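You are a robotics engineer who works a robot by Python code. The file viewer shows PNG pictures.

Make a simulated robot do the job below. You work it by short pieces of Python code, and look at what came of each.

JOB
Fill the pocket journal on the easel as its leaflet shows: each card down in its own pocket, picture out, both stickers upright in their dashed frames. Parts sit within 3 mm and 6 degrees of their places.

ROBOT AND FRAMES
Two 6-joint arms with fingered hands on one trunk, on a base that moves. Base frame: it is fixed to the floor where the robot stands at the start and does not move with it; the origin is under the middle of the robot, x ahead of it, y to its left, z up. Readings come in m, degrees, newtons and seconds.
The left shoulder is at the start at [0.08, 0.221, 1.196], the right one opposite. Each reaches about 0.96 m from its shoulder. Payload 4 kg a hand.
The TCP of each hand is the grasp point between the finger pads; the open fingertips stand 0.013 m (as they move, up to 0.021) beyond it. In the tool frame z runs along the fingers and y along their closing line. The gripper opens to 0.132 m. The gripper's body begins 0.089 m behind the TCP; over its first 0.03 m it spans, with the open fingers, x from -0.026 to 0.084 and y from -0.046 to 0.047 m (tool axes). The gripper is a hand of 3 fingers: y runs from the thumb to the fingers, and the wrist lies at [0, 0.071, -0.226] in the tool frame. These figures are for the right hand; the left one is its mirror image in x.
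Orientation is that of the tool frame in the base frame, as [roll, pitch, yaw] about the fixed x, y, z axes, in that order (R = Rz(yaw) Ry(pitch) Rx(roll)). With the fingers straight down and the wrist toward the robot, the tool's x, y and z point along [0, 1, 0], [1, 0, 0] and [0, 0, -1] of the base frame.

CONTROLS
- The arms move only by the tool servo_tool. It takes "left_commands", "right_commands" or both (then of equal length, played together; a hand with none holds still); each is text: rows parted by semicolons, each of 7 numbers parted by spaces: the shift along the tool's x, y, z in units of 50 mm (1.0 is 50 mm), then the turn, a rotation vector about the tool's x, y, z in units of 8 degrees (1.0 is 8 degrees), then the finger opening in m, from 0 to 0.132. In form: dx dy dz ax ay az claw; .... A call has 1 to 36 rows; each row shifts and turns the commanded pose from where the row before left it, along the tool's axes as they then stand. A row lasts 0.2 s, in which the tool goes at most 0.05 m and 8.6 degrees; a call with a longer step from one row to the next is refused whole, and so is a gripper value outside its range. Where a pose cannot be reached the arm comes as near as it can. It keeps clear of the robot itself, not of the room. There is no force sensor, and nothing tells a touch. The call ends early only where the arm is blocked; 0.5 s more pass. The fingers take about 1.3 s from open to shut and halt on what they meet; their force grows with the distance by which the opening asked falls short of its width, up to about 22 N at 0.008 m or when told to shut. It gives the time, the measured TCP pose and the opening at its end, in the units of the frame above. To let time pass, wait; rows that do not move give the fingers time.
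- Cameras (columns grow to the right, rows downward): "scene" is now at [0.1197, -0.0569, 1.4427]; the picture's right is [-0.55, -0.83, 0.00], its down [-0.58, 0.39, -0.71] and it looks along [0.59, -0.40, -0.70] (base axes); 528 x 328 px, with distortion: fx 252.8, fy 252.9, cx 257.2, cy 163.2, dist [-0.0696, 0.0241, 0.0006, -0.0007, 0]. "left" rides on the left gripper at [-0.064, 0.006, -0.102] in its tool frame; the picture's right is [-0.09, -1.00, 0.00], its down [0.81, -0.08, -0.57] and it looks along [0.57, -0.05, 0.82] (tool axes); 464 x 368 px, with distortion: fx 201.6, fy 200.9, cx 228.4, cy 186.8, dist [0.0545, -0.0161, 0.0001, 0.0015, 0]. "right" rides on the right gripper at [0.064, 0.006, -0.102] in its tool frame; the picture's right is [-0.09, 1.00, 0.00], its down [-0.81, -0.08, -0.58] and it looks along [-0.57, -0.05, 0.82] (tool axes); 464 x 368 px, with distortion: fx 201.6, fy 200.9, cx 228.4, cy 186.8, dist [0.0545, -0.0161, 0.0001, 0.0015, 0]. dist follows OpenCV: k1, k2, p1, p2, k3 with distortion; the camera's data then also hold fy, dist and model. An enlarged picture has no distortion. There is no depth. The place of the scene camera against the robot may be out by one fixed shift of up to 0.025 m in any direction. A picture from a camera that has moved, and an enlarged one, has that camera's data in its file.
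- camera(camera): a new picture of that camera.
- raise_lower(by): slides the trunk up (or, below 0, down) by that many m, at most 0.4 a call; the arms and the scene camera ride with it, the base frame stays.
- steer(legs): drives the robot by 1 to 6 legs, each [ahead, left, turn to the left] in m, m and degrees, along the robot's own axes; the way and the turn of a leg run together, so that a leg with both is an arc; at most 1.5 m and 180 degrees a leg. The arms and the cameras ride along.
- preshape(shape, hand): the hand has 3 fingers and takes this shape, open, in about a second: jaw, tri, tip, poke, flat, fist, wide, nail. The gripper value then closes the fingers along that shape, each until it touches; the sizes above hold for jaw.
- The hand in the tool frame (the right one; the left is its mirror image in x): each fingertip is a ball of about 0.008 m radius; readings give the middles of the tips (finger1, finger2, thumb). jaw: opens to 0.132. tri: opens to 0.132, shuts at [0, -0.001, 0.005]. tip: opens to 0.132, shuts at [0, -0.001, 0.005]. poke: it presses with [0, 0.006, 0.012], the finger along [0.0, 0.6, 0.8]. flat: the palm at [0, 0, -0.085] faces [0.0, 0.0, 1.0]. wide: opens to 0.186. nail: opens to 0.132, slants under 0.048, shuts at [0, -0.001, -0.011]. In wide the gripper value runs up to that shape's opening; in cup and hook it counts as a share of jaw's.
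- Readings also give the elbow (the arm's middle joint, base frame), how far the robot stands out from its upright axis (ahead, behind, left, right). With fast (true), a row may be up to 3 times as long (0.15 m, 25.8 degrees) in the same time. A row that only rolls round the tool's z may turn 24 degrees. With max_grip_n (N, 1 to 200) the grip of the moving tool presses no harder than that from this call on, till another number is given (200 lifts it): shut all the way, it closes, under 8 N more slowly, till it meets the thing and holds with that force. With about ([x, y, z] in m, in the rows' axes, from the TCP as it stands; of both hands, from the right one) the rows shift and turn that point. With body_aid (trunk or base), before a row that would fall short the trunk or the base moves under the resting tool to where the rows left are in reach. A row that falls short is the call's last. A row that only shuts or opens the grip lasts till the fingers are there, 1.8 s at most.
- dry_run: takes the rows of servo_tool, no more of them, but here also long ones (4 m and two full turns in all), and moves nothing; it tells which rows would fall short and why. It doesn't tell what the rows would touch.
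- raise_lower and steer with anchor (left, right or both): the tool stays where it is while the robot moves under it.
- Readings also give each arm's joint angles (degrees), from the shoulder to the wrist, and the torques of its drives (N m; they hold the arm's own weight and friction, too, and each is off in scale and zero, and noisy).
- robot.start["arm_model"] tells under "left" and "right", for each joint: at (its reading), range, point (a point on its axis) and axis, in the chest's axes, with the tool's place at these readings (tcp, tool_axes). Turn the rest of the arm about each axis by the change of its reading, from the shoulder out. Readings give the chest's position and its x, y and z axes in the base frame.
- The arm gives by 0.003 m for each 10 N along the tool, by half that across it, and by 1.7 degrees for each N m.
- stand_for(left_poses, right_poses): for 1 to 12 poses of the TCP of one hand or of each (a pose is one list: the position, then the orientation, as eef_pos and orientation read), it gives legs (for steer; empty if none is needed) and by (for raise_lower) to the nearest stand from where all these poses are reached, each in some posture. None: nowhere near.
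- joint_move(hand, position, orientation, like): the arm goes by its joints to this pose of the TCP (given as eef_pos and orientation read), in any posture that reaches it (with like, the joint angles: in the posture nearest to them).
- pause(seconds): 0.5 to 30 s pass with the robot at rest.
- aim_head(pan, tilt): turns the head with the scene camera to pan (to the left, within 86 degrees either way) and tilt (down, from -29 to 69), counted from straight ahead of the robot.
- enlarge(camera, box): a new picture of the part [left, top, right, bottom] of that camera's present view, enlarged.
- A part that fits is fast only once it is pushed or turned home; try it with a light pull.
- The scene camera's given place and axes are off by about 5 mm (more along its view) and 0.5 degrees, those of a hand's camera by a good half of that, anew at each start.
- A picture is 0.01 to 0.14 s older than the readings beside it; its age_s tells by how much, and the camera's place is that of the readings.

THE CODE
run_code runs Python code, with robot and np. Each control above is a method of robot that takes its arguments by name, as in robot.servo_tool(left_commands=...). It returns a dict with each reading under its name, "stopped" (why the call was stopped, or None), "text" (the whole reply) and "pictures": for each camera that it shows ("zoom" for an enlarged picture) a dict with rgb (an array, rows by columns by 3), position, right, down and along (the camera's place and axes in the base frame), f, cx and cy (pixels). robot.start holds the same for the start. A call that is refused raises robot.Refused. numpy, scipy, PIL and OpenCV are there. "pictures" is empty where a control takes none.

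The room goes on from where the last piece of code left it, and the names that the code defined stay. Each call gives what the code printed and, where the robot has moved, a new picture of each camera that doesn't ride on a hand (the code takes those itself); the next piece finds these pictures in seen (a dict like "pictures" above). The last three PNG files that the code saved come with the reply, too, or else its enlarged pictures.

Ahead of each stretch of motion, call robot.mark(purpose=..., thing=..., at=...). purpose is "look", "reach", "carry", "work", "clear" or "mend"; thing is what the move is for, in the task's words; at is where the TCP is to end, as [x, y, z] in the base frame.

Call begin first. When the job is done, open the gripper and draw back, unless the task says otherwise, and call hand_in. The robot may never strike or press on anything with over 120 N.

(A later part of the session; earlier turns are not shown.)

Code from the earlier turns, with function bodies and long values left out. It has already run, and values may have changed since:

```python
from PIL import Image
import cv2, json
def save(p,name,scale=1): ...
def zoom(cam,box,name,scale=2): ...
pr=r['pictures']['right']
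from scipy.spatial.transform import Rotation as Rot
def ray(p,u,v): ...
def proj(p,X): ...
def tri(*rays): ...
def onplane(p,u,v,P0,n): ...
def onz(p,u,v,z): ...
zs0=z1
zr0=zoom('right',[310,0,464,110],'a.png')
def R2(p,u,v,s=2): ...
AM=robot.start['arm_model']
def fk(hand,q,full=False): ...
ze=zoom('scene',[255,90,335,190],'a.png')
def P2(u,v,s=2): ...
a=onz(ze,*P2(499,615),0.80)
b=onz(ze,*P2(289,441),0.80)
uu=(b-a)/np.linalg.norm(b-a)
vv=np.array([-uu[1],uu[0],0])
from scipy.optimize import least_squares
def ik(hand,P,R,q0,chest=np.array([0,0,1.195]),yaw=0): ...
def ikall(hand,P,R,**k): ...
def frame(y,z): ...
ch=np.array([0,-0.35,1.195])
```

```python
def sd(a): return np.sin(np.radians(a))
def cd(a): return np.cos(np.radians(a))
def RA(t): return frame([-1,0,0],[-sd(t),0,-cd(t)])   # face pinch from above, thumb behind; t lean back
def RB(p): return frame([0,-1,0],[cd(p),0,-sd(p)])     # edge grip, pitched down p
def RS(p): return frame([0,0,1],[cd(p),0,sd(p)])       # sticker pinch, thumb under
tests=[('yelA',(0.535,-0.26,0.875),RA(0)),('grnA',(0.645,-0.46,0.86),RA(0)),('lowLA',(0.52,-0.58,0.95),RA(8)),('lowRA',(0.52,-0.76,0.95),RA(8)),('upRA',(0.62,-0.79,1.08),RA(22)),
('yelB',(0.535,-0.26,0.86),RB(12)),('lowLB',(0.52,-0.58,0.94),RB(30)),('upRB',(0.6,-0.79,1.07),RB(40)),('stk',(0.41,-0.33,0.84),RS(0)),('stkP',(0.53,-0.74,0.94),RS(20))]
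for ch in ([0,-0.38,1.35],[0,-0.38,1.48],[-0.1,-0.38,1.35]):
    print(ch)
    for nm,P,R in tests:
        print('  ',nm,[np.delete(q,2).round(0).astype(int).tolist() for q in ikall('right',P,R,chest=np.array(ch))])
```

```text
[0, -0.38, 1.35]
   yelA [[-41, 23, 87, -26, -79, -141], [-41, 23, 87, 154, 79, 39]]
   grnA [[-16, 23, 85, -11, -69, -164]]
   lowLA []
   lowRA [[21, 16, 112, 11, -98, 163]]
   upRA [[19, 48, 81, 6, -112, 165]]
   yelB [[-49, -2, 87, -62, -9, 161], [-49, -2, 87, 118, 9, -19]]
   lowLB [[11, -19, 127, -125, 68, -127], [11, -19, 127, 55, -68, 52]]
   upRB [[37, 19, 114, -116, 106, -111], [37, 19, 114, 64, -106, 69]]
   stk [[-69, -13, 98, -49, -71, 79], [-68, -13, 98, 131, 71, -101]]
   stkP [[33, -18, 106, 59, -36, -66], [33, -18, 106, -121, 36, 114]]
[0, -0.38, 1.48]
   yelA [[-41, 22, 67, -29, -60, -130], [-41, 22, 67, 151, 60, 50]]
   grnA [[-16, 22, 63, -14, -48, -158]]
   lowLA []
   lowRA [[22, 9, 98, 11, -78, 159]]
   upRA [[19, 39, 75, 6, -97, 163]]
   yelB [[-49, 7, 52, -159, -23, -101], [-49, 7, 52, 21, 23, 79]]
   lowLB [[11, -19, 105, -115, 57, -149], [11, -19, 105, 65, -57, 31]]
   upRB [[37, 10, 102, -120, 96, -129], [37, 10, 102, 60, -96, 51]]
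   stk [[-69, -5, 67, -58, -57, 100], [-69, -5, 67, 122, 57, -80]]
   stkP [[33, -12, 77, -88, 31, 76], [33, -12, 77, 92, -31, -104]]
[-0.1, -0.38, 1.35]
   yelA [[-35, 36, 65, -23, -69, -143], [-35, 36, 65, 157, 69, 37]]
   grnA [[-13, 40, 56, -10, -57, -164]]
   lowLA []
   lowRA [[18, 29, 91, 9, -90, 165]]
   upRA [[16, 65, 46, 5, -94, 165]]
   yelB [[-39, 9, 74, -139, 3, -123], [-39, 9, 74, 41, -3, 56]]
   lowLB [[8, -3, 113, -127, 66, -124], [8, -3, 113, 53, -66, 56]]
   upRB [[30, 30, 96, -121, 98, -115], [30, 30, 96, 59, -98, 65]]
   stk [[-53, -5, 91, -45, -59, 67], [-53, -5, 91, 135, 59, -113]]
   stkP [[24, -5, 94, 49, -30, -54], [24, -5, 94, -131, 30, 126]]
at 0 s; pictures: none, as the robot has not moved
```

```python
S=dict(robot.start)
def upd(r):
    for k,v in r.items():
        if k not in('pictures','text'): S[k]=v
    return r
def pose(h='right'):
    return np.array(S[h+'_eef_pos'],float),Rot.from_euler('xyz',S[h+'_orientation'],degrees=True).as_matrix()
def eul(R): return Rot.from_matrix(R).as_euler('xyz',degrees=True).tolist()
def chest():
    A=np.array(S['chest axes']); return dict(chest=np.array(S['chest position']),yaw=np.degrees(np.arctan2(A[0][1],A[0][0])))
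def interp(P0,R0,wps,g0):
    # wps: list of (P,R,grip,step_m[,step_deg]); returns list of (P,R,g)
    out=[];P,R,g=P0,R0,g0
    for w in wps:
        P1,R1,g1,st=np.array(w[0],float),w[1],w[2],w[3]; sa=w[4] if len(w)>4 else 7.5
        rv=Rot.from_matrix(R.T@R1).as_rotvec()
        n=max(1,int(np.ceil(np.linalg.norm(P1-P)/st-1e-6)),int(np.ceil(np.degrees(np.linalg.norm(rv))/sa-1e-6)))
        for i in range(1,n+1):
            out.append((P+(P1-P)*i/n,R@Rot.from_rotvec(rv*i/n).as_matrix(),g1))
        P,R,g=P1,R1,g1
    return out
def torows(P,R,path):
    rows=[]
    for P1,R1,g in path:
        d=R.T@(P1-P)/0.05; a=np.degrees(Rot.from_matrix(R.T@R1).as_rotvec())/8
        rows.append(' '.join('%.5f'%x for x in [*d,*a])+' %.4f'%g); P,R=P1,R1
    return '; '.join(rows)
def ikpath(h,path,q=None,ch=None,show=True):
    q=np.array(S[h+'_joint angles'] if q is None else q,float); ch=ch or chest(); qs=[]
    for P,R,g in path:
        q,e=ik(h,P,R,q,**ch); qs.append(q)
        if show: print(P.round(3),np.delete(q,2).round(0),'' if e<1e-3 else 'ERR %.3f'%e)
    return np.array(qs)
for uv in [(107,168),(26,330),(145,255),(72,152),(30,210)]: print(uv,onz(pr,*uv,0))
Pl,Rl=pose('left')
Rl2=frame([0.8,0,0.6],[0.6,0,-0.8])
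path=interp(Pl,Rl,[([0.52,0.44,0.70],Rl,0.132,0.048),([0.36,0.36,0.80],Rl2,0.132,0.048)],0.132)
qs=ikpath('left',path)
print(fk('left',qs[-1],True)[2]+[0,0,1.195])
print(robot.dry_run(left_commands=torows(Pl,Rl,path))['text'])
```

```text
(107, 168) [-0.7559 -0.9683  0.    ]
(26, 330) [-3.1752 -3.6016  0.    ]
(145, 255) [-0.818  -2.0251  0.    ]
(72, 152) [-0.9415 -0.8204  0.    ]
(30, 210) [-1.5815 -1.3133  0.    ]
[0.646 0.442 0.652] [  19.   29.   67.  -13. -105.  -18.] 
[0.604 0.441 0.668] [  20.   22.   80.  -14. -111.  -21.] 
[0.562 0.441 0.684] [  22.   16.   92.  -15. -115.  -24.] ERR 0.004
[0.52 0.44 0.7 ] [  24.    8.  103.  -15. -115.  -28.] ERR 0.016
[0.488 0.424 0.72 ] [  26.    2.  113.  -13. -115.  -29.] ERR 0.025
[0.456 0.408 0.74 ] [  28.   -5.  122.  -10. -115.  -31.] ERR 0.031
[0.424 0.392 0.76 ] [  30.  -11.  131.   -7. -115.  -32.] ERR 0.036
[0.392 0.376 0.78 ] [  33.  -17.  138.   -4. -115.  -34.] ERR 0.040
[0.36 0.36 0.8 ] [  36.  -23.  146.   -1. -115.  -36.] ERR 0.041
[[ 0.076   0.2211  1.2989]
 [ 0.0763  0.2211  1.1953]
 [ 0.0416  0.1957  1.0914]
 [-0.011   0.1571  0.8343]
 [ 0.0801  0.223   0.8622]
 [ 0.238   0.3373  0.989 ]
 [ 0.2455  0.3437  0.9197]]
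left hand would fall short: row 3, 4, 5, 6, 7, 8, 9 (row 3: joint 5 at its end (1 is at the shoulder); short by 0.008 m and 0.0 degrees; the last pose is in reach with the trunk moved by 0.1 m; with body_aid the robot looks for a place from which the rows are in reach)
left fingertips at the last pose, as now bent (base frame): [[0.421, 0.348, 0.842], [0.421, 0.372, 0.842], [0.301, 0.36, 0.753]]
at 0 s; pictures: scene
```

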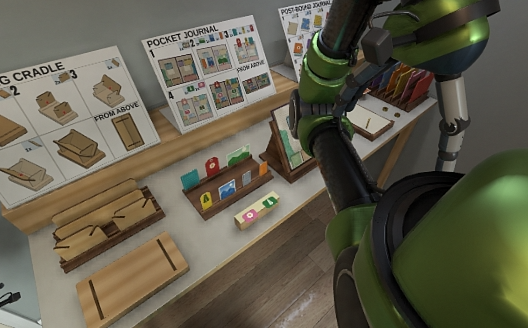

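```python
def fkw(h,q,ch=None):
    ch=ch or chest(); Rc=Rot.from_euler('z',ch['yaw'],degrees=True).as_matrix()
    P,R,pts=fk(h,q,True); return Rc@P+ch['chest'],Rc@R,pts@Rc.T+ch['chest']
q0=np.array(S['left_joint angles']); q1=np.array([36,-12,0,97,-12,-100,-15.])
path=[]
for t in np.linspace(0,1,11)[1:]:
    P,R,pts=fkw('left',q0+(q1-q0)*t); path.append((P,R,0.132)); print(P.round(3),pts[3].round(3),pts[5].round(3), (P+R@[0,0.08,0.013]).round(3),(P+R@[-0.084,0,-0.1]).round(3))
print(robot.dry_run(left_commands=torows(Pl,Rl,path))['text'])
```

```text
[0.656 0.453 0.617] [0.299 0.299 0.899] [0.62  0.413 0.847] [0.733 0.455 0.641] [0.618 0.353 0.691]
[0.622 0.46  0.596] [0.272 0.296 0.88 ] [0.589 0.42  0.826] [0.699 0.465 0.619] [0.588 0.359 0.671]
[0.586 0.466 0.577] [0.244 0.291 0.863] [0.556 0.425 0.808] [0.664 0.472 0.6  ] [0.556 0.364 0.653]
[0.55  0.468 0.561] [0.216 0.284 0.849] [0.523 0.428 0.792] [0.627 0.477 0.584] [0.524 0.365 0.638]
[0.513 0.468 0.548] [0.187 0.274 0.838] [0.489 0.428 0.779] [0.59  0.48  0.569] [0.491 0.365 0.625]
[0.476 0.465 0.537] [0.158 0.263 0.829] [0.455 0.426 0.769] [0.553 0.48  0.558] [0.457 0.362 0.614]
[0.439 0.46  0.528] [0.129 0.249 0.823] [0.421 0.421 0.761] [0.515 0.478 0.549] [0.424 0.357 0.607]
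[0.402 0.453 0.523] [0.101 0.233 0.819] [0.387 0.414 0.756] [0.478 0.473 0.543] [0.391 0.35  0.602]
[0.366 0.443 0.52 ] [0.074 0.216 0.818] [0.354 0.406 0.753] [0.441 0.466 0.539] [0.359 0.34  0.6  ]
[0.331 0.432 0.52 ] [0.048 0.197 0.821] [0.322 0.395 0.754] [0.405 0.457 0.539] [0.328 0.329 0.601]
every row is in reach
left fingertips at the last pose, as now bent (base frame): [[0.401, 0.442, 0.543], [0.393, 0.465, 0.547], [0.265, 0.413, 0.489]]
at 0 s; pictures: scene
```

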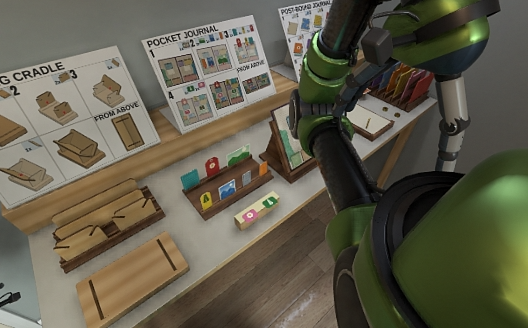

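```python
robot.mark(purpose='clear',thing='left hand from the bench end',at=path[-1][0].round(3).tolist())
r=upd(robot.servo_tool(left_commands=torows(Pl,Rl,path))); print(r['stopped'],S['left_eef_pos'],S['left_joint angles'])
if r['stopped'] is None:
    robot.mark(purpose='reach',thing='stand in front of the card rack and the journal',at=[0.24,-0.73,1.245])
    r=upd(robot.steer(legs=[[-0.06,-0.13,7.0],[0,-0.28,0]])); print(r['text'])
```

```text
None [0.3286, 0.4333, 0.5214] [36.3, -12.1, 0.0, 97.2, -12.1, -99.6, -15.2]
clock: 6.0
left_eef_pos: [0.2564, 0.0567, 0.5202]
left_orientation: [157.5, -7.8, 117.0]
left_grip_width: 0.1319
left_shape: jaw
left_fingertips: [[-0.0115, 0.0742, 0.0049], [0.0119, 0.0734, 0.0049], [0.0005, -0.075, 0.0038]]
left_joint angles: [36.3, -12.0, 0.0, 97.1, -12.0, -99.8, -15.3]
left_joint torques: [0.32, 4.14, -0.25, 6.88, -0.17, -0.09, 0.13]
left_elbow: [0.0035, -0.2079, 0.8222]
right_eef_pos: [0.2481, -0.7313, 1.2444]
right_orientation: [-179.8, 0.0, 96.8]
right_grip_width: 0.1319
right_shape: jaw
right_fingertips: [[0.012, 0.0733, 0.0051], [-0.0123, 0.0741, 0.0044], [-0.0003, -0.0752, 0.0047]]
right_joint angles: [30.2, 77.2, 0.0, 130.3, 21.0, 115.0, -14.8]
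right_joint torques: [-0.24, 16.18, -0.7, -2.07, -0.09, -0.5, 0.2]
right_elbow: [0.4285, -0.7733, 1.1494]
trunk travel left (down, up): [-0.448, 0.392]
robot x, y, heading: [-0.0173, -0.4151, 6.6]
stands out: [0.488, 0.29, 0.477, 0.486]
chest position: [-0.0162, -0.4148, 1.1953]
chest axes: [[0.993, 0.1179, -0.0018], [-0.1179, 0.993, 0.0013], [0.0019, -0.0011, 1.0]]
head pan, tilt: [-33.6, 44.3]
at 6 s; pictures: scene
```

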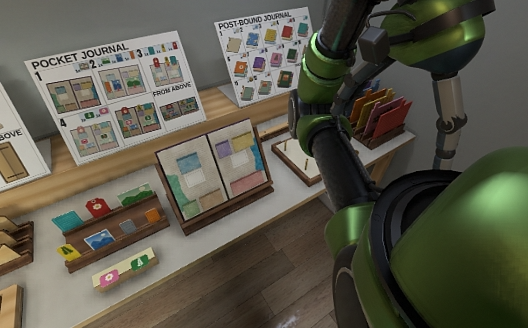

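```python
s1=seen['scene']; print({k:v for k,v in s1.items() if k!='rgb'})
zj1=zoom('scene',[145,112,285,238],'a.png')
zjL=zoom('scene',[165,150,235,222],'b.png')
zjR=zoom('scene',[205,125,275,200],'c.png')
```

```text
{'position': array([ 0.1053, -0.4568,  1.4428]), 'right': array([-0.4514, -0.8923, -0.0001]), 'down': array([-0.6243,  0.3159, -0.7145]), 'along': array([ 0.6376, -0.3225, -0.6997]), 'f': 252.8, 'cx': 257.2, 'cy': 163.2, 'fy': 252.9, 'dist': array([-0.0696,  0.0241,  0.0006, -0.0007,  0.    ]), 'model': 'radial', 'age_s': 0.04}
at 6 s; pictures: a.png, b.png, c.png
```

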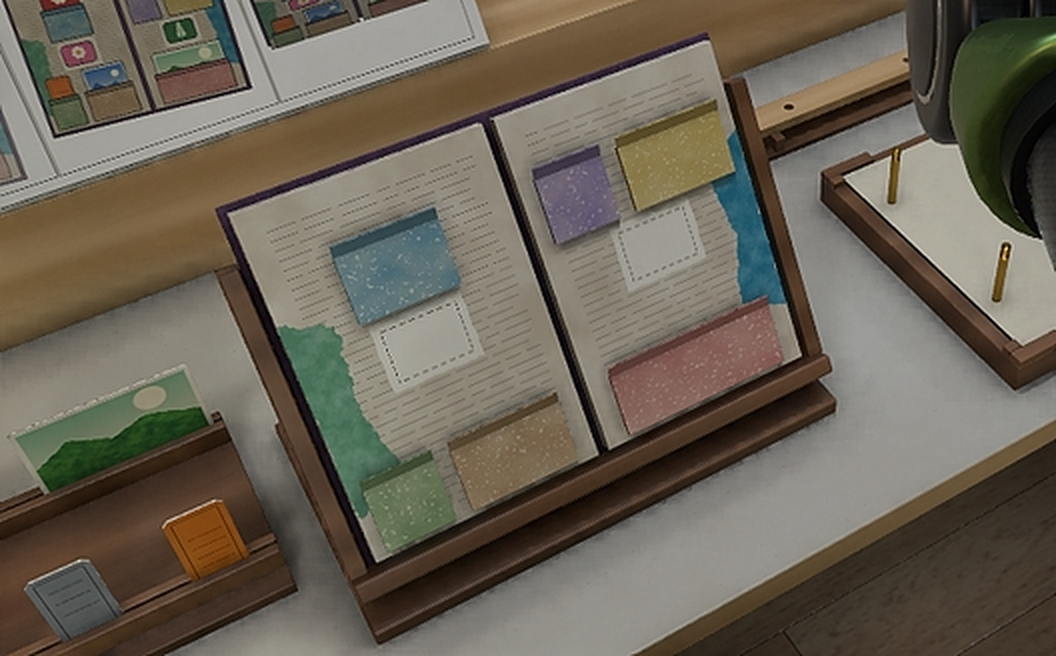

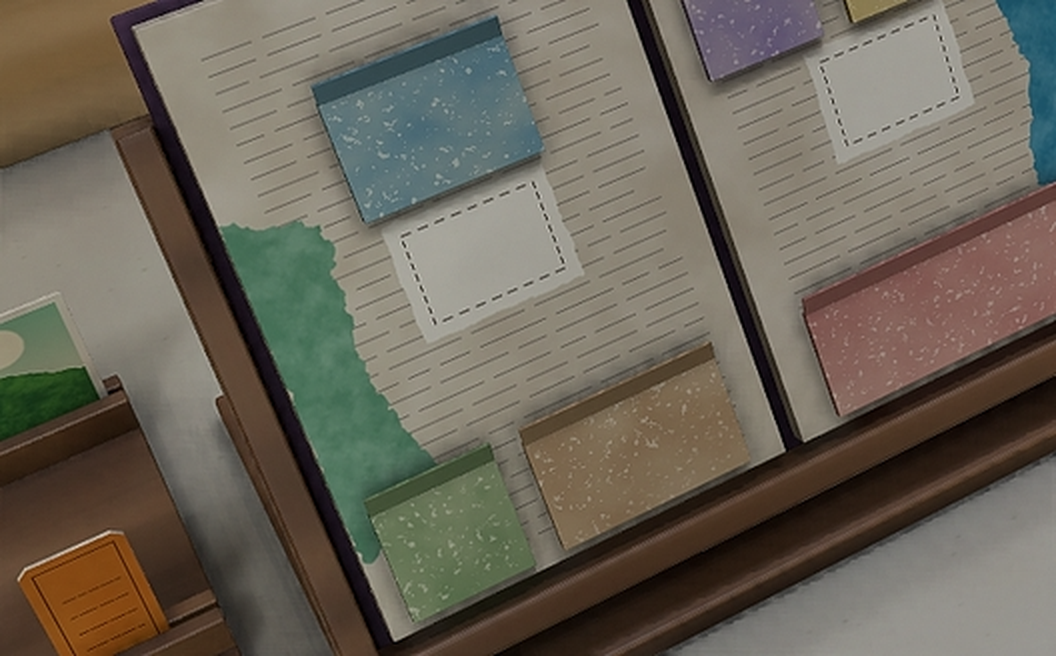

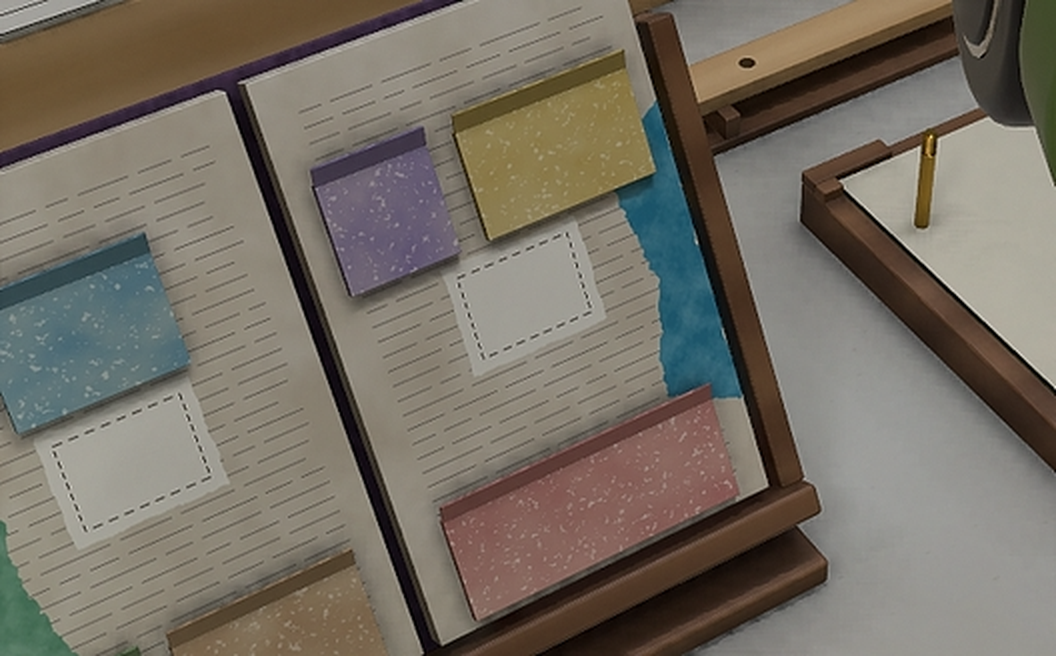

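```python
zk1=zoom('scene',[48,178,178,295],'a.png')
zl=zoom('scene',[105,100,160,140],'b.png')
zl2=zoom('scene',[145,90,200,125],'c.png')
```

```text
at 6 s; pictures: a.png, b.png, c.png
```

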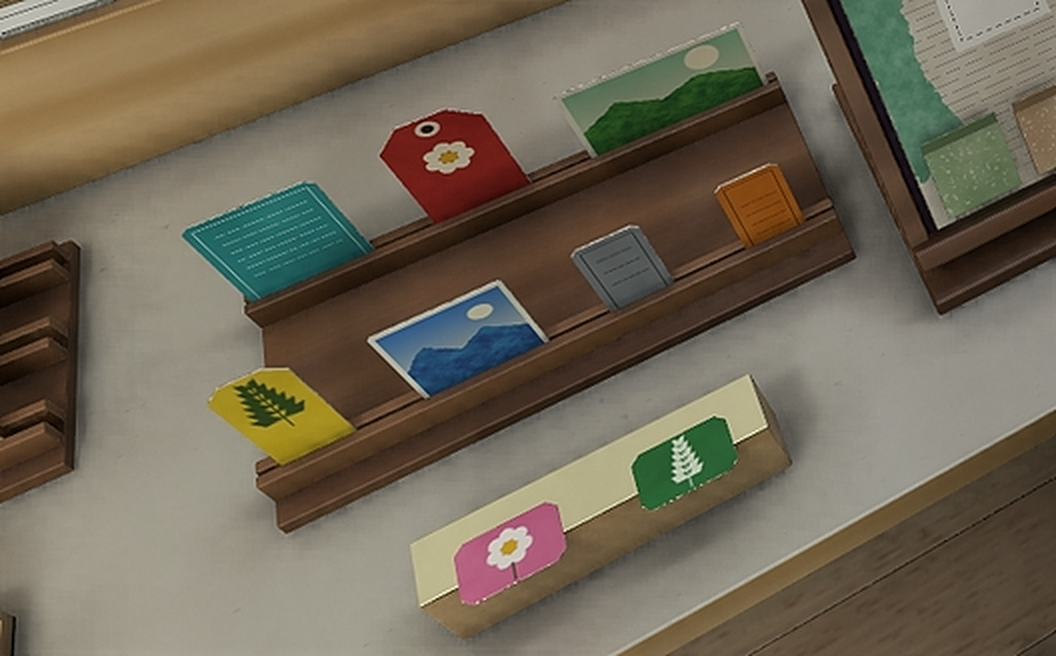

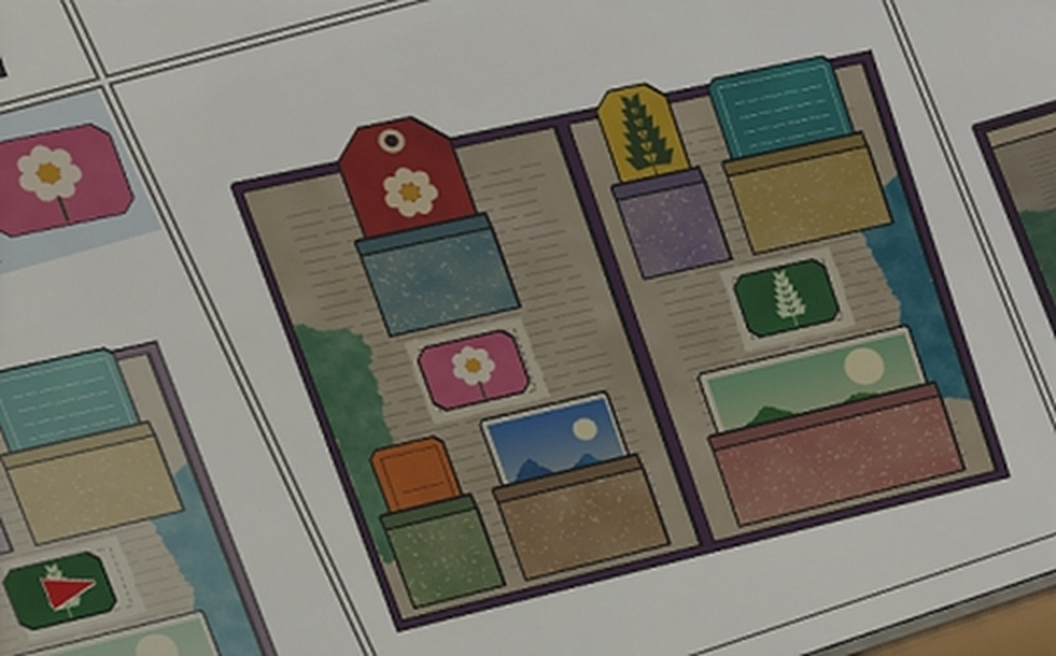

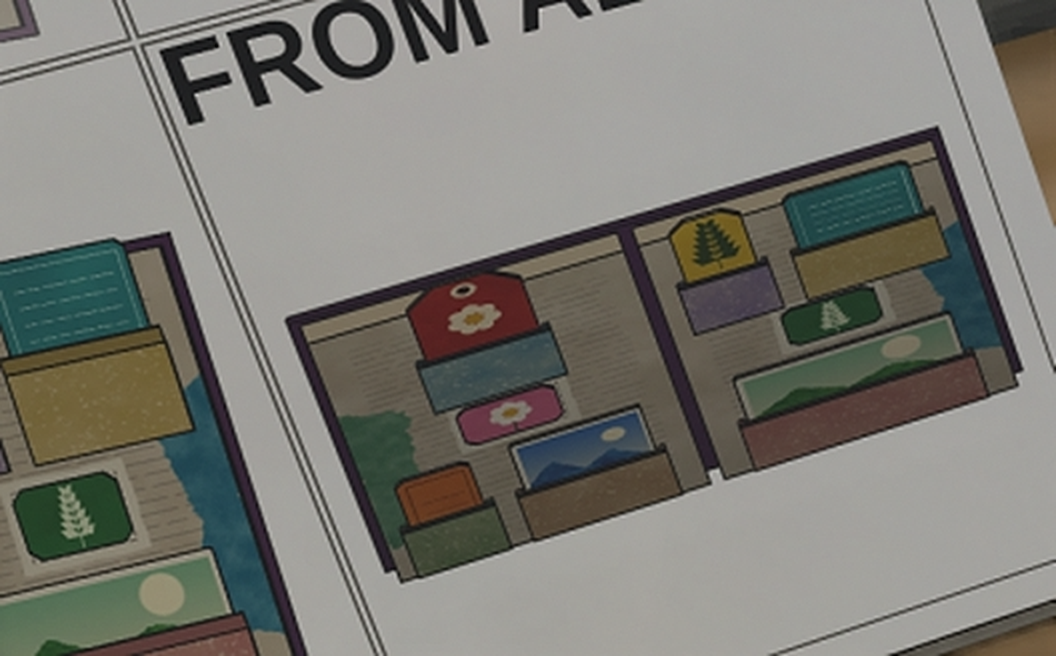

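```python
pairs={'flower':((674,581),(511,547)),'bluesun':((536,359),(480,313)),'greensun':((632,104),(701,57)),'blockFR':((890,449),(767,426)),'blockBR':((840,405),(750,374)),'blockBL':((559,591),(410,545)),'blockFL':((607,642),(420,607)),
'greenTR':((672,62),(738,24)),'greenTL':((503,148),(557,96)),'blueTR':((564,320),(500,279)),'blueTL':((447,384),(366,338)),'redhole':((394,182),(427,129)),'redfl':((402,222),(449,157)),
'orTRa':((792,189),(772,163)),'orTLb':((743,217),(713,194)),'grTRa':((673,258),(634,224)),'grTLb':((619,293),(570,258)),'yelTLb':((312,455),(207,403)),'yelTRa':((374,413),(289,369)),'tealTRa':((283,244),(309,180)),'tealTLb':((168,306),(182,233)),
'rackFL':((349,625),(283,533)),'rackFR':((847,311),(857,258)),'easelFL':((974,355),(941,315))}
X0={}
for k,(a,b) in pairs.items():
    X,e=tri(R2(zs0,*a),R2(zk1,*b)); X0[k]=X; print(k,X,round(e[0]*1000,1))
for k,(a,b) in {'pageTL':((385,141),(228,212)),'coverTL':((364,139),(215,207)),'gpTL':((497,430),(361,479)),'gpTR':((550,398),(431,451)),'gpBR':((567,471),(456,523))}.items():
    X,e=tri(R2(ze,*a),R2(zj1,*b)); X0[k]=X; print(k,X,round(e[0]*1000,1))
```

```text
flower [ 0.4517 -0.2551  0.8685] 0.5
bluesun [ 0.5561 -0.2573  0.8911] 1.0
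greensun [ 0.6669 -0.3694  0.8905] 0.6
blockFR [ 0.4566 -0.359   0.8689] 0.4
blockBR [ 0.4863 -0.3564  0.8674] 0.6
blockBL [ 0.472  -0.2176  0.8677] 0.6
blockFL [ 0.443  -0.221   0.8685] 0.7
greenTR [ 0.6686 -0.3925  0.9034] 0.7
greenTL [ 0.6637 -0.3017  0.9   ] 0.7
blueTR [ 0.5576 -0.2715  0.9054] 0.1
blueTL [ 0.5533 -0.2178  0.9051] 0.6
redhole [ 0.6568 -0.2475  0.9133] 0.8
redfl [ 0.6564 -0.2478  0.8903] 0.5
orTRa [ 0.5713 -0.3914  0.9014] 0.8
orTLb [ 0.5659 -0.3632  0.903 ] 2.0
grTRa [ 0.5652 -0.3274  0.9011] 0.7
grTLb [ 0.5604 -0.2988  0.9006] 1.2
yelTLb [ 0.5482 -0.1601  0.9078] 0.7
yelTRa [ 0.554  -0.1881  0.9051] 2.0
tealTRa [ 0.6535 -0.1952  0.9088] 0.6
tealTLb [ 0.6479 -0.1436  0.9077] 0.6
rackFL [ 0.526  -0.1524  0.8312] 0.4
rackFR [ 0.5522 -0.4107  0.8299] 0.9
easelFL [ 0.499  -0.4407  0.832 ] 0.7
pageTL [ 0.6151 -0.4432  1.0401] 0.5
coverTL [ 0.6242 -0.4384  1.0379] 0.6
gpTL [ 0.5379 -0.4593  0.9169] 0.4
gpTR [ 0.5414 -0.4957  0.9156] 1.3
gpBR [ 0.5217 -0.4962  0.8802] 3.0
at 6 s; pictures: none, as the robot has not moved
```

```python
obs={'flower':(215,111),'bluesun':(640,70),'greensun':(854,481),'blockFR':(161,503),'blockBR':(251,485),'greenTR':(861,567),'blueTR':(665,130)}
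A=np.zeros((3,3));b=np.zeros(3)
for k,uv in obs.items():
    o,d=R2(zr0,*uv);M=np.eye(3)-np.outer(d,d);A+=M;b+=M@(o-X0[k])
sh=np.linalg.solve(A,b);print(sh)
for k,uv in obs.items(): print(k,(proj(zr0,X0[k]+sh)[0]-P2(*uv)).round(1))
YAW=5.8
U=np.array([cd(YAW),sd(YAW),0]);V=np.array([-sd(YAW),cd(YAW),0]);Z=np.array([0,0,1.]);TF=np.stack([U,V,Z],1)
for k in X0: print(k,((X0[k]+sh)@TF).round(3))
```

```text
[-0.0077 -0.0144 -0.0056]
flower [0.  0.4]
bluesun [ 0.4 -0.5]
greensun [0.8 0.6]
blockFR [0.1 0.1]
blockBR [-0. -0.]
greenTR [-0.9  0.1]
blueTR [-1.1  0. ]
flower [ 0.415 -0.313  0.863]
bluesun [ 0.518 -0.326  0.886]
greensun [ 0.617 -0.448  0.885]
blockFR [ 0.409 -0.417  0.863]
blockBR [ 0.439 -0.417  0.862]
blockBL [ 0.438 -0.278  0.862]
blockFL [ 0.409 -0.278  0.863]
greenTR [ 0.616 -0.472  0.898]
greenTL [ 0.621 -0.381  0.894]
blueTR [ 0.518 -0.34   0.9  ]
blueTL [ 0.519 -0.286  0.9  ]
redhole [ 0.619 -0.326  0.908]
redfl [ 0.619 -0.326  0.885]
orTRa [ 0.52  -0.461  0.896]
orTLb [ 0.517 -0.432  0.897]
grTRa [ 0.52  -0.396  0.896]
grTLb [ 0.518 -0.367  0.895]
yelTLb [ 0.52  -0.228  0.902]
yelTRa [ 0.523 -0.257  0.9  ]
tealTRa [ 0.621 -0.274  0.903]
tealTLb [ 0.621 -0.222  0.902]
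rackFL [ 0.499 -0.218  0.826]
rackFR [ 0.499 -0.478  0.824]
easelFL [ 0.443 -0.502  0.826]
pageTL [ 0.558 -0.517  1.034]
coverTL [ 0.568 -0.513  1.032]
gpTL [ 0.48  -0.525  0.911]
gpTR [ 0.479 -0.561  0.91 ]
gpBR [ 0.46  -0.56   0.875]
at 6 s; pictures: none, as the robot has not moved
```

```python
def W(u,v,z): return TF@np.array([u,v,z],float)
def T_(X): return np.asarray(X)@TF
tests=[('ready',(0.41,-0.447,0.96),RB(15)),('or',(0.514,-0.447,0.882),RB(13)),('yel',(0.514,-0.243,0.89),RB(13)),('teal',(0.614,-0.245,0.89),RB(15)),('grn',(0.614,-0.427,0.883),RB(27)),('lowL',(0.5,-0.543,0.96),RB(30)),('lowR',(0.5,-0.72,0.96),RB(40)),('upR',(0.58,-0.75,1.07),RB(35)),('stk',(0.40,-0.313,0.863),RS(0)),('stkP',(0.49,-0.72,0.94),RS(20))]
for nm,P,R in tests:
    print(nm,[np.delete(q,2).round(0).astype(int).tolist() for q in ikall('right',W(*P),TF@R,**chest())])
Pr,Rr=W(0.41,-0.447,0.96),TF@RB(15)
q0=np.array(S['right_joint angles'])
for q1 in ikall('right',Pr,Rr,**chest()):
    print(q1.round(0))
    for t in np.linspace(0,1,9):
        P,R,pts=fkw('right',q0+(q1-q0)*t); print('  ',T_(P).round(2),T_(pts[5]).round(2),T_(pts[3]).round(2))
```

```text
ready []
or [[-22, -11, 126, -151, 40, -108], [-22, -11, 126, 29, -40, 72]]
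yel [[-48, 8, 107, -15, -36, 112]]
teal [[-39, 19, 93, 2, -34, 98]]
grn [[-18, 10, 112, -153, 58, -96], [-18, 10, 112, 27, -58, 84]]
lowL [[-2, 1, 142, -143, 83, -93], [-2, 1, 142, 37, -83, 87]]
lowR [[29, 13, 133, -118, 107, -95], [29, 13, 133, 62, -107, 85]]
upR [[28, 34, 121, -117, 107, -91], [28, 34, 121, 63, -107, 89]]
stk [[-64, -2, 117, -44, -89, 54], [-64, -2, 117, 136, 89, -126]]
stkP [[22, -18, 132, 27, -48, -26], [22, -18, 132, -153, 48, 154]]
at 6 s; pictures: none, as the robot has not moved
```

```python
tests[0]=('ready',(0.43,-0.447,0.94),RB(13))
for dz in (0.08,0.12,0.16):
    ch=chest(); ch['chest']=ch['chest']+[0,0,dz]; print(dz)
    for nm,P,R in tests:
        q,e=ik('right',W(*P),TF@R,[0,0,0,110,20,-50,70],**ch)
        print('  ',nm,np.delete(q,2).round(0),round(e,3),T_(fkw('right',q,ch)[2][3]).round(2))
```

```text
0.08
   ready [-30. -24. 132.  19. -30.  80.] 0.0 [-0.08 -0.69  0.92]
   or [-22. -13. 115.  41. -28.  58.] 0.0 [-0.02 -0.65  0.9 ]
   yel [-48.   6.  96. -22. -24. 120.] 0.0 [ 0.07 -0.57  0.91]
   teal [-39.  17.  83.   2. -21.  98.] 0.0 [ 0.13 -0.54  0.93]
   grn [-18.   6. 103.  32. -47.  76.] 0.0 [ 0.1  -0.61  0.91]
   lowL [ -2.  -8. 135.  40. -71.  77.] 0.0 [ 0.01 -0.63  0.9 ]
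   lowR [  29.    4.  128.   59. -100.   71.] 0.0 [ 0.08 -0.66  0.9 ]
   upR [  28.   23.  120.   61. -101.   79.] 0.0 [ 0.19 -0.71  0.95]
   stk [-64.  -4. 106. -45. -79.  64.] 0.0 [ 0.03 -0.62  0.9 ]
   stkP [ 22. -21. 120.  35. -36. -37.] 0.0 [-0.07 -0.6   0.91]
0.12
   ready [-30. -25. 126.  25. -24.  74.] 0.0 [-0.08 -0.69  0.96]
   or [-22. -13. 108.  51. -23.  47.] 0.0 [-0.02 -0.65  0.94]
   yel [-48.   5.  90. -29. -18. 128.] 0.0 [ 0.07 -0.58  0.95]
   teal [-39.  17.  76.   3. -15.  97.] 0.0 [ 0.13 -0.54  0.97]
   grn [-18.   5.  98.  36. -41.  70.] 0.0 [ 0.09 -0.61  0.95]
   lowL [ -2. -11. 130.  42. -65.  71.] 0.0 [-0.01 -0.63  0.94]
   lowR [ 29.   0. 124.  58. -96.  65.] 0.0 [ 0.06 -0.65  0.94]
   upR [ 28.  19. 118.  60. -98.  73.] 0.0 [ 0.16 -0.7   0.97]
   stk [-64.  -5. 100. -46. -75.  69.] 0.0 [ 0.03 -0.62  0.94]
   stkP [ 22. -21. 113.  42. -31. -45.] 0.0 [-0.07 -0.6   0.95]
0.16
   ready [-30. -25. 120.  33. -18.  65.] 0.0 [-0.08 -0.7   1.  ]
   or [-22. -13. 101.  65. -20.  31.] 0.0 [-0.02 -0.65  0.98]
   yel [-49.   6.  83. -45. -12. 144.] 0.0 [ 0.07 -0.57  0.99]
   teal [-39.  18.  68.   6.  -8.  94.] 0.0 [ 0.14 -0.53  1.01]
   grn [-18.   5.  92.  41. -36.  64.] 0.0 [ 0.09 -0.61  0.99]
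   lowL [ -2. -13. 125.  44. -59.  66.] 0.0 [-0.03 -0.63  0.98]
   lowR [ 29.  -2. 120.  57. -92.  59.] 0.0 [ 0.04 -0.64  0.98]
   upR [ 28.  15. 116.  59. -95.  68.] 0.0 [ 0.14 -0.69  1.  ]
   stk [-64.  -4.  93. -47. -70.  74.] 0.0 [ 0.03 -0.62  0.98]
   stkP [ 22. -20. 106.  50. -26. -55.] 0.0 [-0.06 -0.6   0.99]
at 6 s; pictures: none, as the robot has not moved
```

```python
def tiles(cam,box,w=88,h=54,ov=10):
    out=[]
    nx=max(1,int(np.ceil((box[2]-box[0]-ov)/(w-ov))));ny=max(1,int(np.ceil((box[3]-box[1]-ov)/(h-ov))))
    for x in np.linspace(box[0],max(box[0],box[2]-w),nx):
        for y in np.linspace(box[1],max(box[1],box[3]-h),ny):
            out.append(robot.enlarge(camera=cam,box=[int(x),int(y),int(x)+w,int(y)+h])['pictures']['zoom'])
    return out
def shifted(p,s): q=dict(p); q['position']=np.array(p['position'])+s; return q
def pj(p,X):
    X=X-p['position']; x=X@p['right'];y=X@p['down'];z=X@p['along']; z=np.where(z>1e-4,z,1e-4); x=x/z;y=y/z
    if 'dist' in p:
        k1,k2,p1,p2,k3=p['dist'];r2=x*x+y*y;f=1+k1*r2+k2*r2*r2
        x,y=x*f+2*p1*x*y+p2*(r2+2*x*x),y*f+p1*(r2+2*y*y)+2*p2*x*y
    return x*p['f']+p['cx'],y*p.get('fy',p['f'])+p['cy']
def rectify(ps,O,ex,ey,xr,yr,res=0.25e-3):
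    # image: columns along ex from xr[0]..xr[1], rows from yr[1] (top) down to yr[0]
    xs=np.arange(xr[0],xr[1],res);ys=np.arange(yr[1],yr[0],-res)
    G=O+xs[None,:,None]*ex+ys[:,None,None]*ey
    out=np.zeros(G.shape,np.uint8);best=np.full(G.shape[:2],-1.0)
    for p in ps:
        u,v=pj(p,G);H,Wd=p['rgb'].shape[:2]
        m=np.minimum(np.minimum(u,Wd-1-u),np.minimum(v,H-1-v))
        im=cv2.remap(np.ascontiguousarray(p['rgb']),u.astype(np.float32),v.astype(np.float32),cv2.INTER_CUBIC)
        k=(m>best)&(m>=0);out[k]=im[k];best[k]=m[k]
    return out
def grid(im,xr,yr,res,step=0.01,gain=1.3):
    im=np.clip(im.astype(float)*gain,0,255).astype(np.uint8).copy();o=im.copy()
    for x in np.arange(np.ceil(xr[0]/step)*step,xr[1],step):
        c=int(round((x-xr[0])/res));cv2.line(o,(c,0),(c,im.shape[0]),(0,255,255),1)
    for y in np.arange(np.ceil(yr[0]/step)*step,yr[1],step):
        c=int(round((yr[1]-y)/res));cv2.line(o,(0,c),(im.shape[1],c),(0,255,255),1)
    im=cv2.addWeighted(im,0.72,o,0.28,0)
    for x in np.arange(np.ceil(xr[0]/step)*step,xr[1],step):
        c=int(round((x-xr[0])/res));cv2.putText(im,'%d'%round(x*1000),(c+1,10),0,0.33,(255,255,0),1)
    for y in np.arange(np.ceil(yr[0]/step)*step,yr[1],step):
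        c=int(round((yr[1]-y)/res));cv2.putText(im,'%d'%round(y*1000),(0,c-1),0,0.33,(255,255,0),1)
    return im
TJ1=tiles('scene',[148,114,280,236]); TK1=tiles('scene',[50,180,172,294]); print(len(TJ1),len(TK1))
# page frame
pTL=X0['pageTL']+sh
pBL=tri(R2(ze,505,522),R2(zj1,375,566))[0]+sh; print(T_(pTL),T_(pBL))
EU=U*sd(30)+Z*cd(30); EN=-U*cd(30)+Z*sd(30); EX=-V
O=pTL-EU*0.195
xr=(-0.02,0.28);yr=(-0.02,0.21)
im=rectify([shifted(p,sh) for p in TJ1],O,EX,EU,xr,yr,0.25e-3)
Image.fromarray(grid(im,xr,yr,0.25e-3)).save('a.png')
```

```text
6 6
[ 0.558  -0.5166  1.0345] [ 0.4585 -0.5152  0.871 ]
at 6 s; pictures: a.png
```

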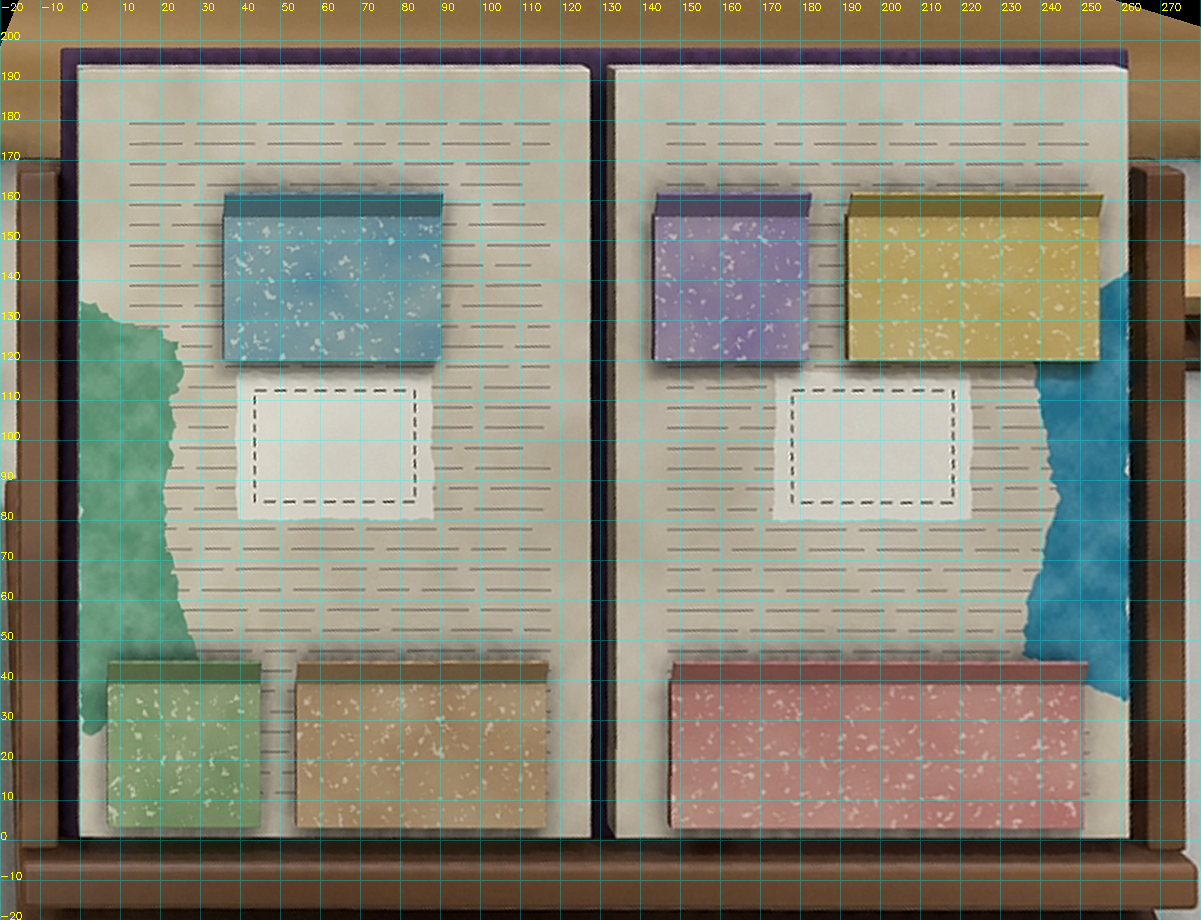

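```python
TKs=[shifted(p,sh) for p in TK1]
xr=(0.21,0.49);yr=(0.83,0.925)
a=grid(rectify(TKs,W(0.519,0,0),EX,Z,xr,yr),xr,yr,0.25e-3)
b=grid(rectify(TKs,W(0.619,0,0),EX,Z,xr,yr),xr,yr,0.25e-3)
Image.fromarray(np.vstack([a,b])).save('a.png')
xr=(0.27,0.43);yr=(0.38,0.45)
a=grid(rectify(TKs,W(0,0,0.863),EX,U,xr,yr,0.15e-3),xr,yr,0.15e-3,gain=1.1)
b=grid(rectify([shifted(zs0,sh)],W(0,0,0.863),EX,U,xr,yr,0.15e-3),xr,yr,0.15e-3,gain=1.1)
Image.fromarray(np.vstack([a,b])).save('b.png')
```

```text
at 6 s; pictures: a.png, b.png
```

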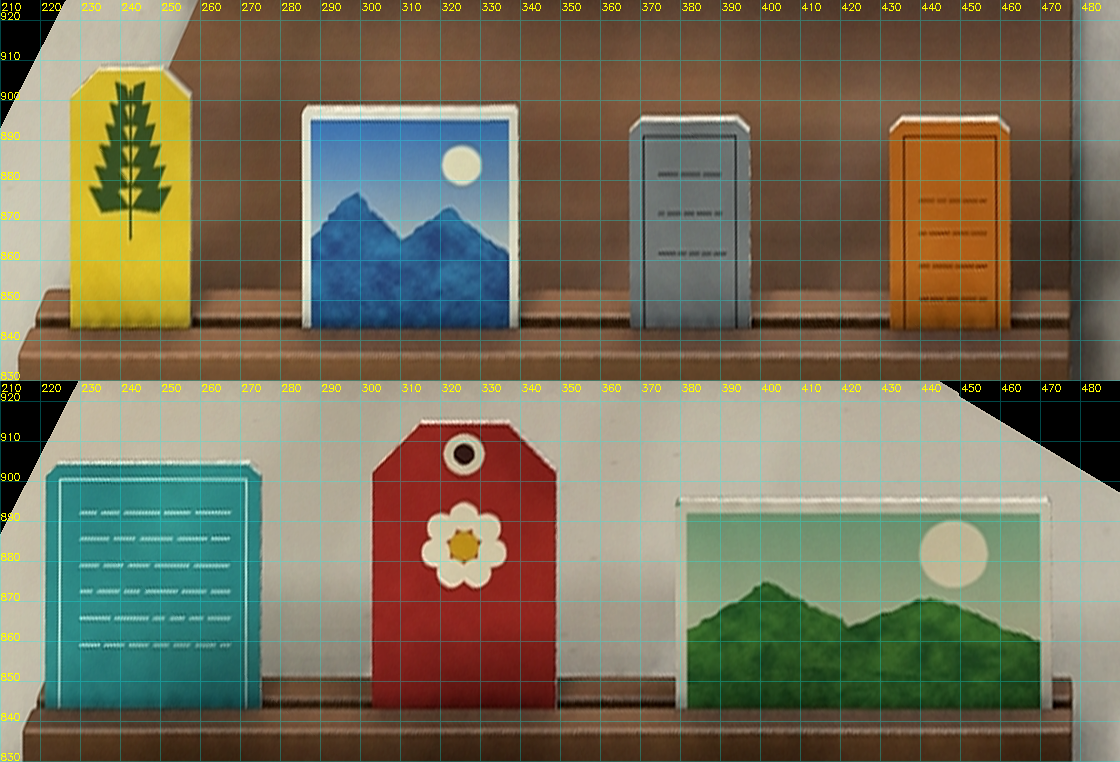

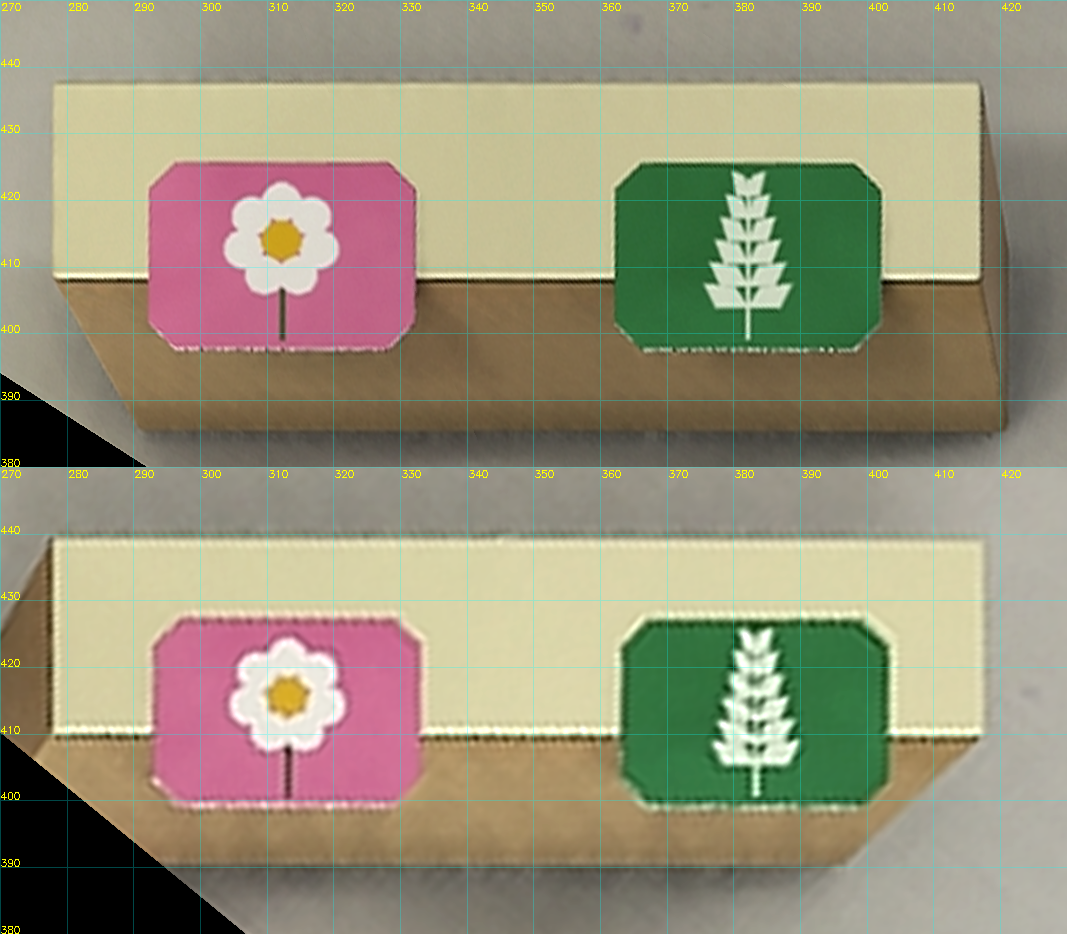

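```python
ch=chest(); ch['chest']=ch['chest']+[0,0,0.08]
Pr,Rr=W(0.43,-0.447,0.94),TF@RB(14)
q1,e=ik('right',Pr,Rr,[0,0,0,110,20,-50,70],**ch);print(q1,e)
q0=np.array(S['right_joint angles'])
for t in np.linspace(0,1,11):
    P,R,pts=fkw('right',q0+(q1-q0)*t,ch); print('  ',T_(P).round(2),T_(pts[5]).round(2),T_(pts[3]).round(2))
def overlay_tips(p,h='right',tips=None,P=None,R=None,scale=2,r=0.008):
    if P is None: P,R=pose(h)
    tips=np.array(S[h+'_fingertips'] if tips is None else tips)
    im=np.array(Image.fromarray(p['rgb']).resize((p['rgb'].shape[1]*scale,p['rgb'].shape[0]*scale),Image.LANCZOS))
    for t in tips:
        C=P+R@t; d=C-p['position'];L=np.linalg.norm(d);d/=L;a=np.cross(d,[0.3,0.5,0.8]);a/=np.linalg.norm(a);b=np.cross(d,a)
        th=np.linspace(0,2*np.pi,60);rr=r*np.sqrt(1-(r/L)**2)
        pts=proj(p,C-d*r*r/L+rr*(np.outer(np.cos(th),a)+np.outer(np.sin(th),b)))
        for x,y in (pts+.5)*scale-.5: cv2.circle(im,(int(round(x)),int(round(y))),1,(255,0,0),-1)
    return im
ztA=robot.enlarge(camera='right',box=[70,150,150,214])['pictures']['zoom']
ztB=robot.enlarge(camera='right',box=[320,120,410,200])['pictures']['zoom']
CAL0=dict(P=pose()[0],R=pose()[1],tips=np.array(S['right_fingertips']))
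Image.fromarray(overlay_tips(ztA)).save('a.png');Image.fromarray(overlay_tips(ztB)).save('b.png')
```

```text
[-29.9478 -23.713    0.     132.9663  18.9025 -31.6243  81.0799] 7.169341704189583e-14
   [ 0.17 -0.75  1.33] [ 0.24 -0.75  1.55] [ 0.35 -0.81  1.23]
   [ 0.14 -0.75  1.32] [ 0.29 -0.75  1.5 ] [ 0.35 -0.77  1.17]
   [ 0.12 -0.75  1.35] [ 0.33 -0.73  1.45] [ 0.34 -0.73  1.1 ]
   [ 0.14 -0.76  1.38] [ 0.36 -0.7   1.39] [ 0.32 -0.69  1.05]
   [ 0.19 -0.76  1.42] [ 0.38 -0.66  1.33] [ 0.28 -0.65  1.  ]
   [ 0.27 -0.74  1.43] [ 0.39 -0.62  1.26] [ 0.23 -0.63  0.96]
   [ 0.36 -0.7   1.41] [ 0.37 -0.59  1.2 ] [ 0.17 -0.61  0.93]
   [ 0.45 -0.64  1.34] [ 0.35 -0.56  1.14] [ 0.1  -0.61  0.91]
   [ 0.5  -0.56  1.23] [ 0.31 -0.53  1.09] [ 0.04 -0.63  0.9 ]
   [ 0.49 -0.49  1.09] [ 0.26 -0.52  1.04] [-0.02 -0.65  0.9 ]
   [ 0.43 -0.45  0.94] [ 0.21 -0.52  0.99] [-0.08 -0.69  0.92]
at 6 s; pictures: a.png, b.png
```

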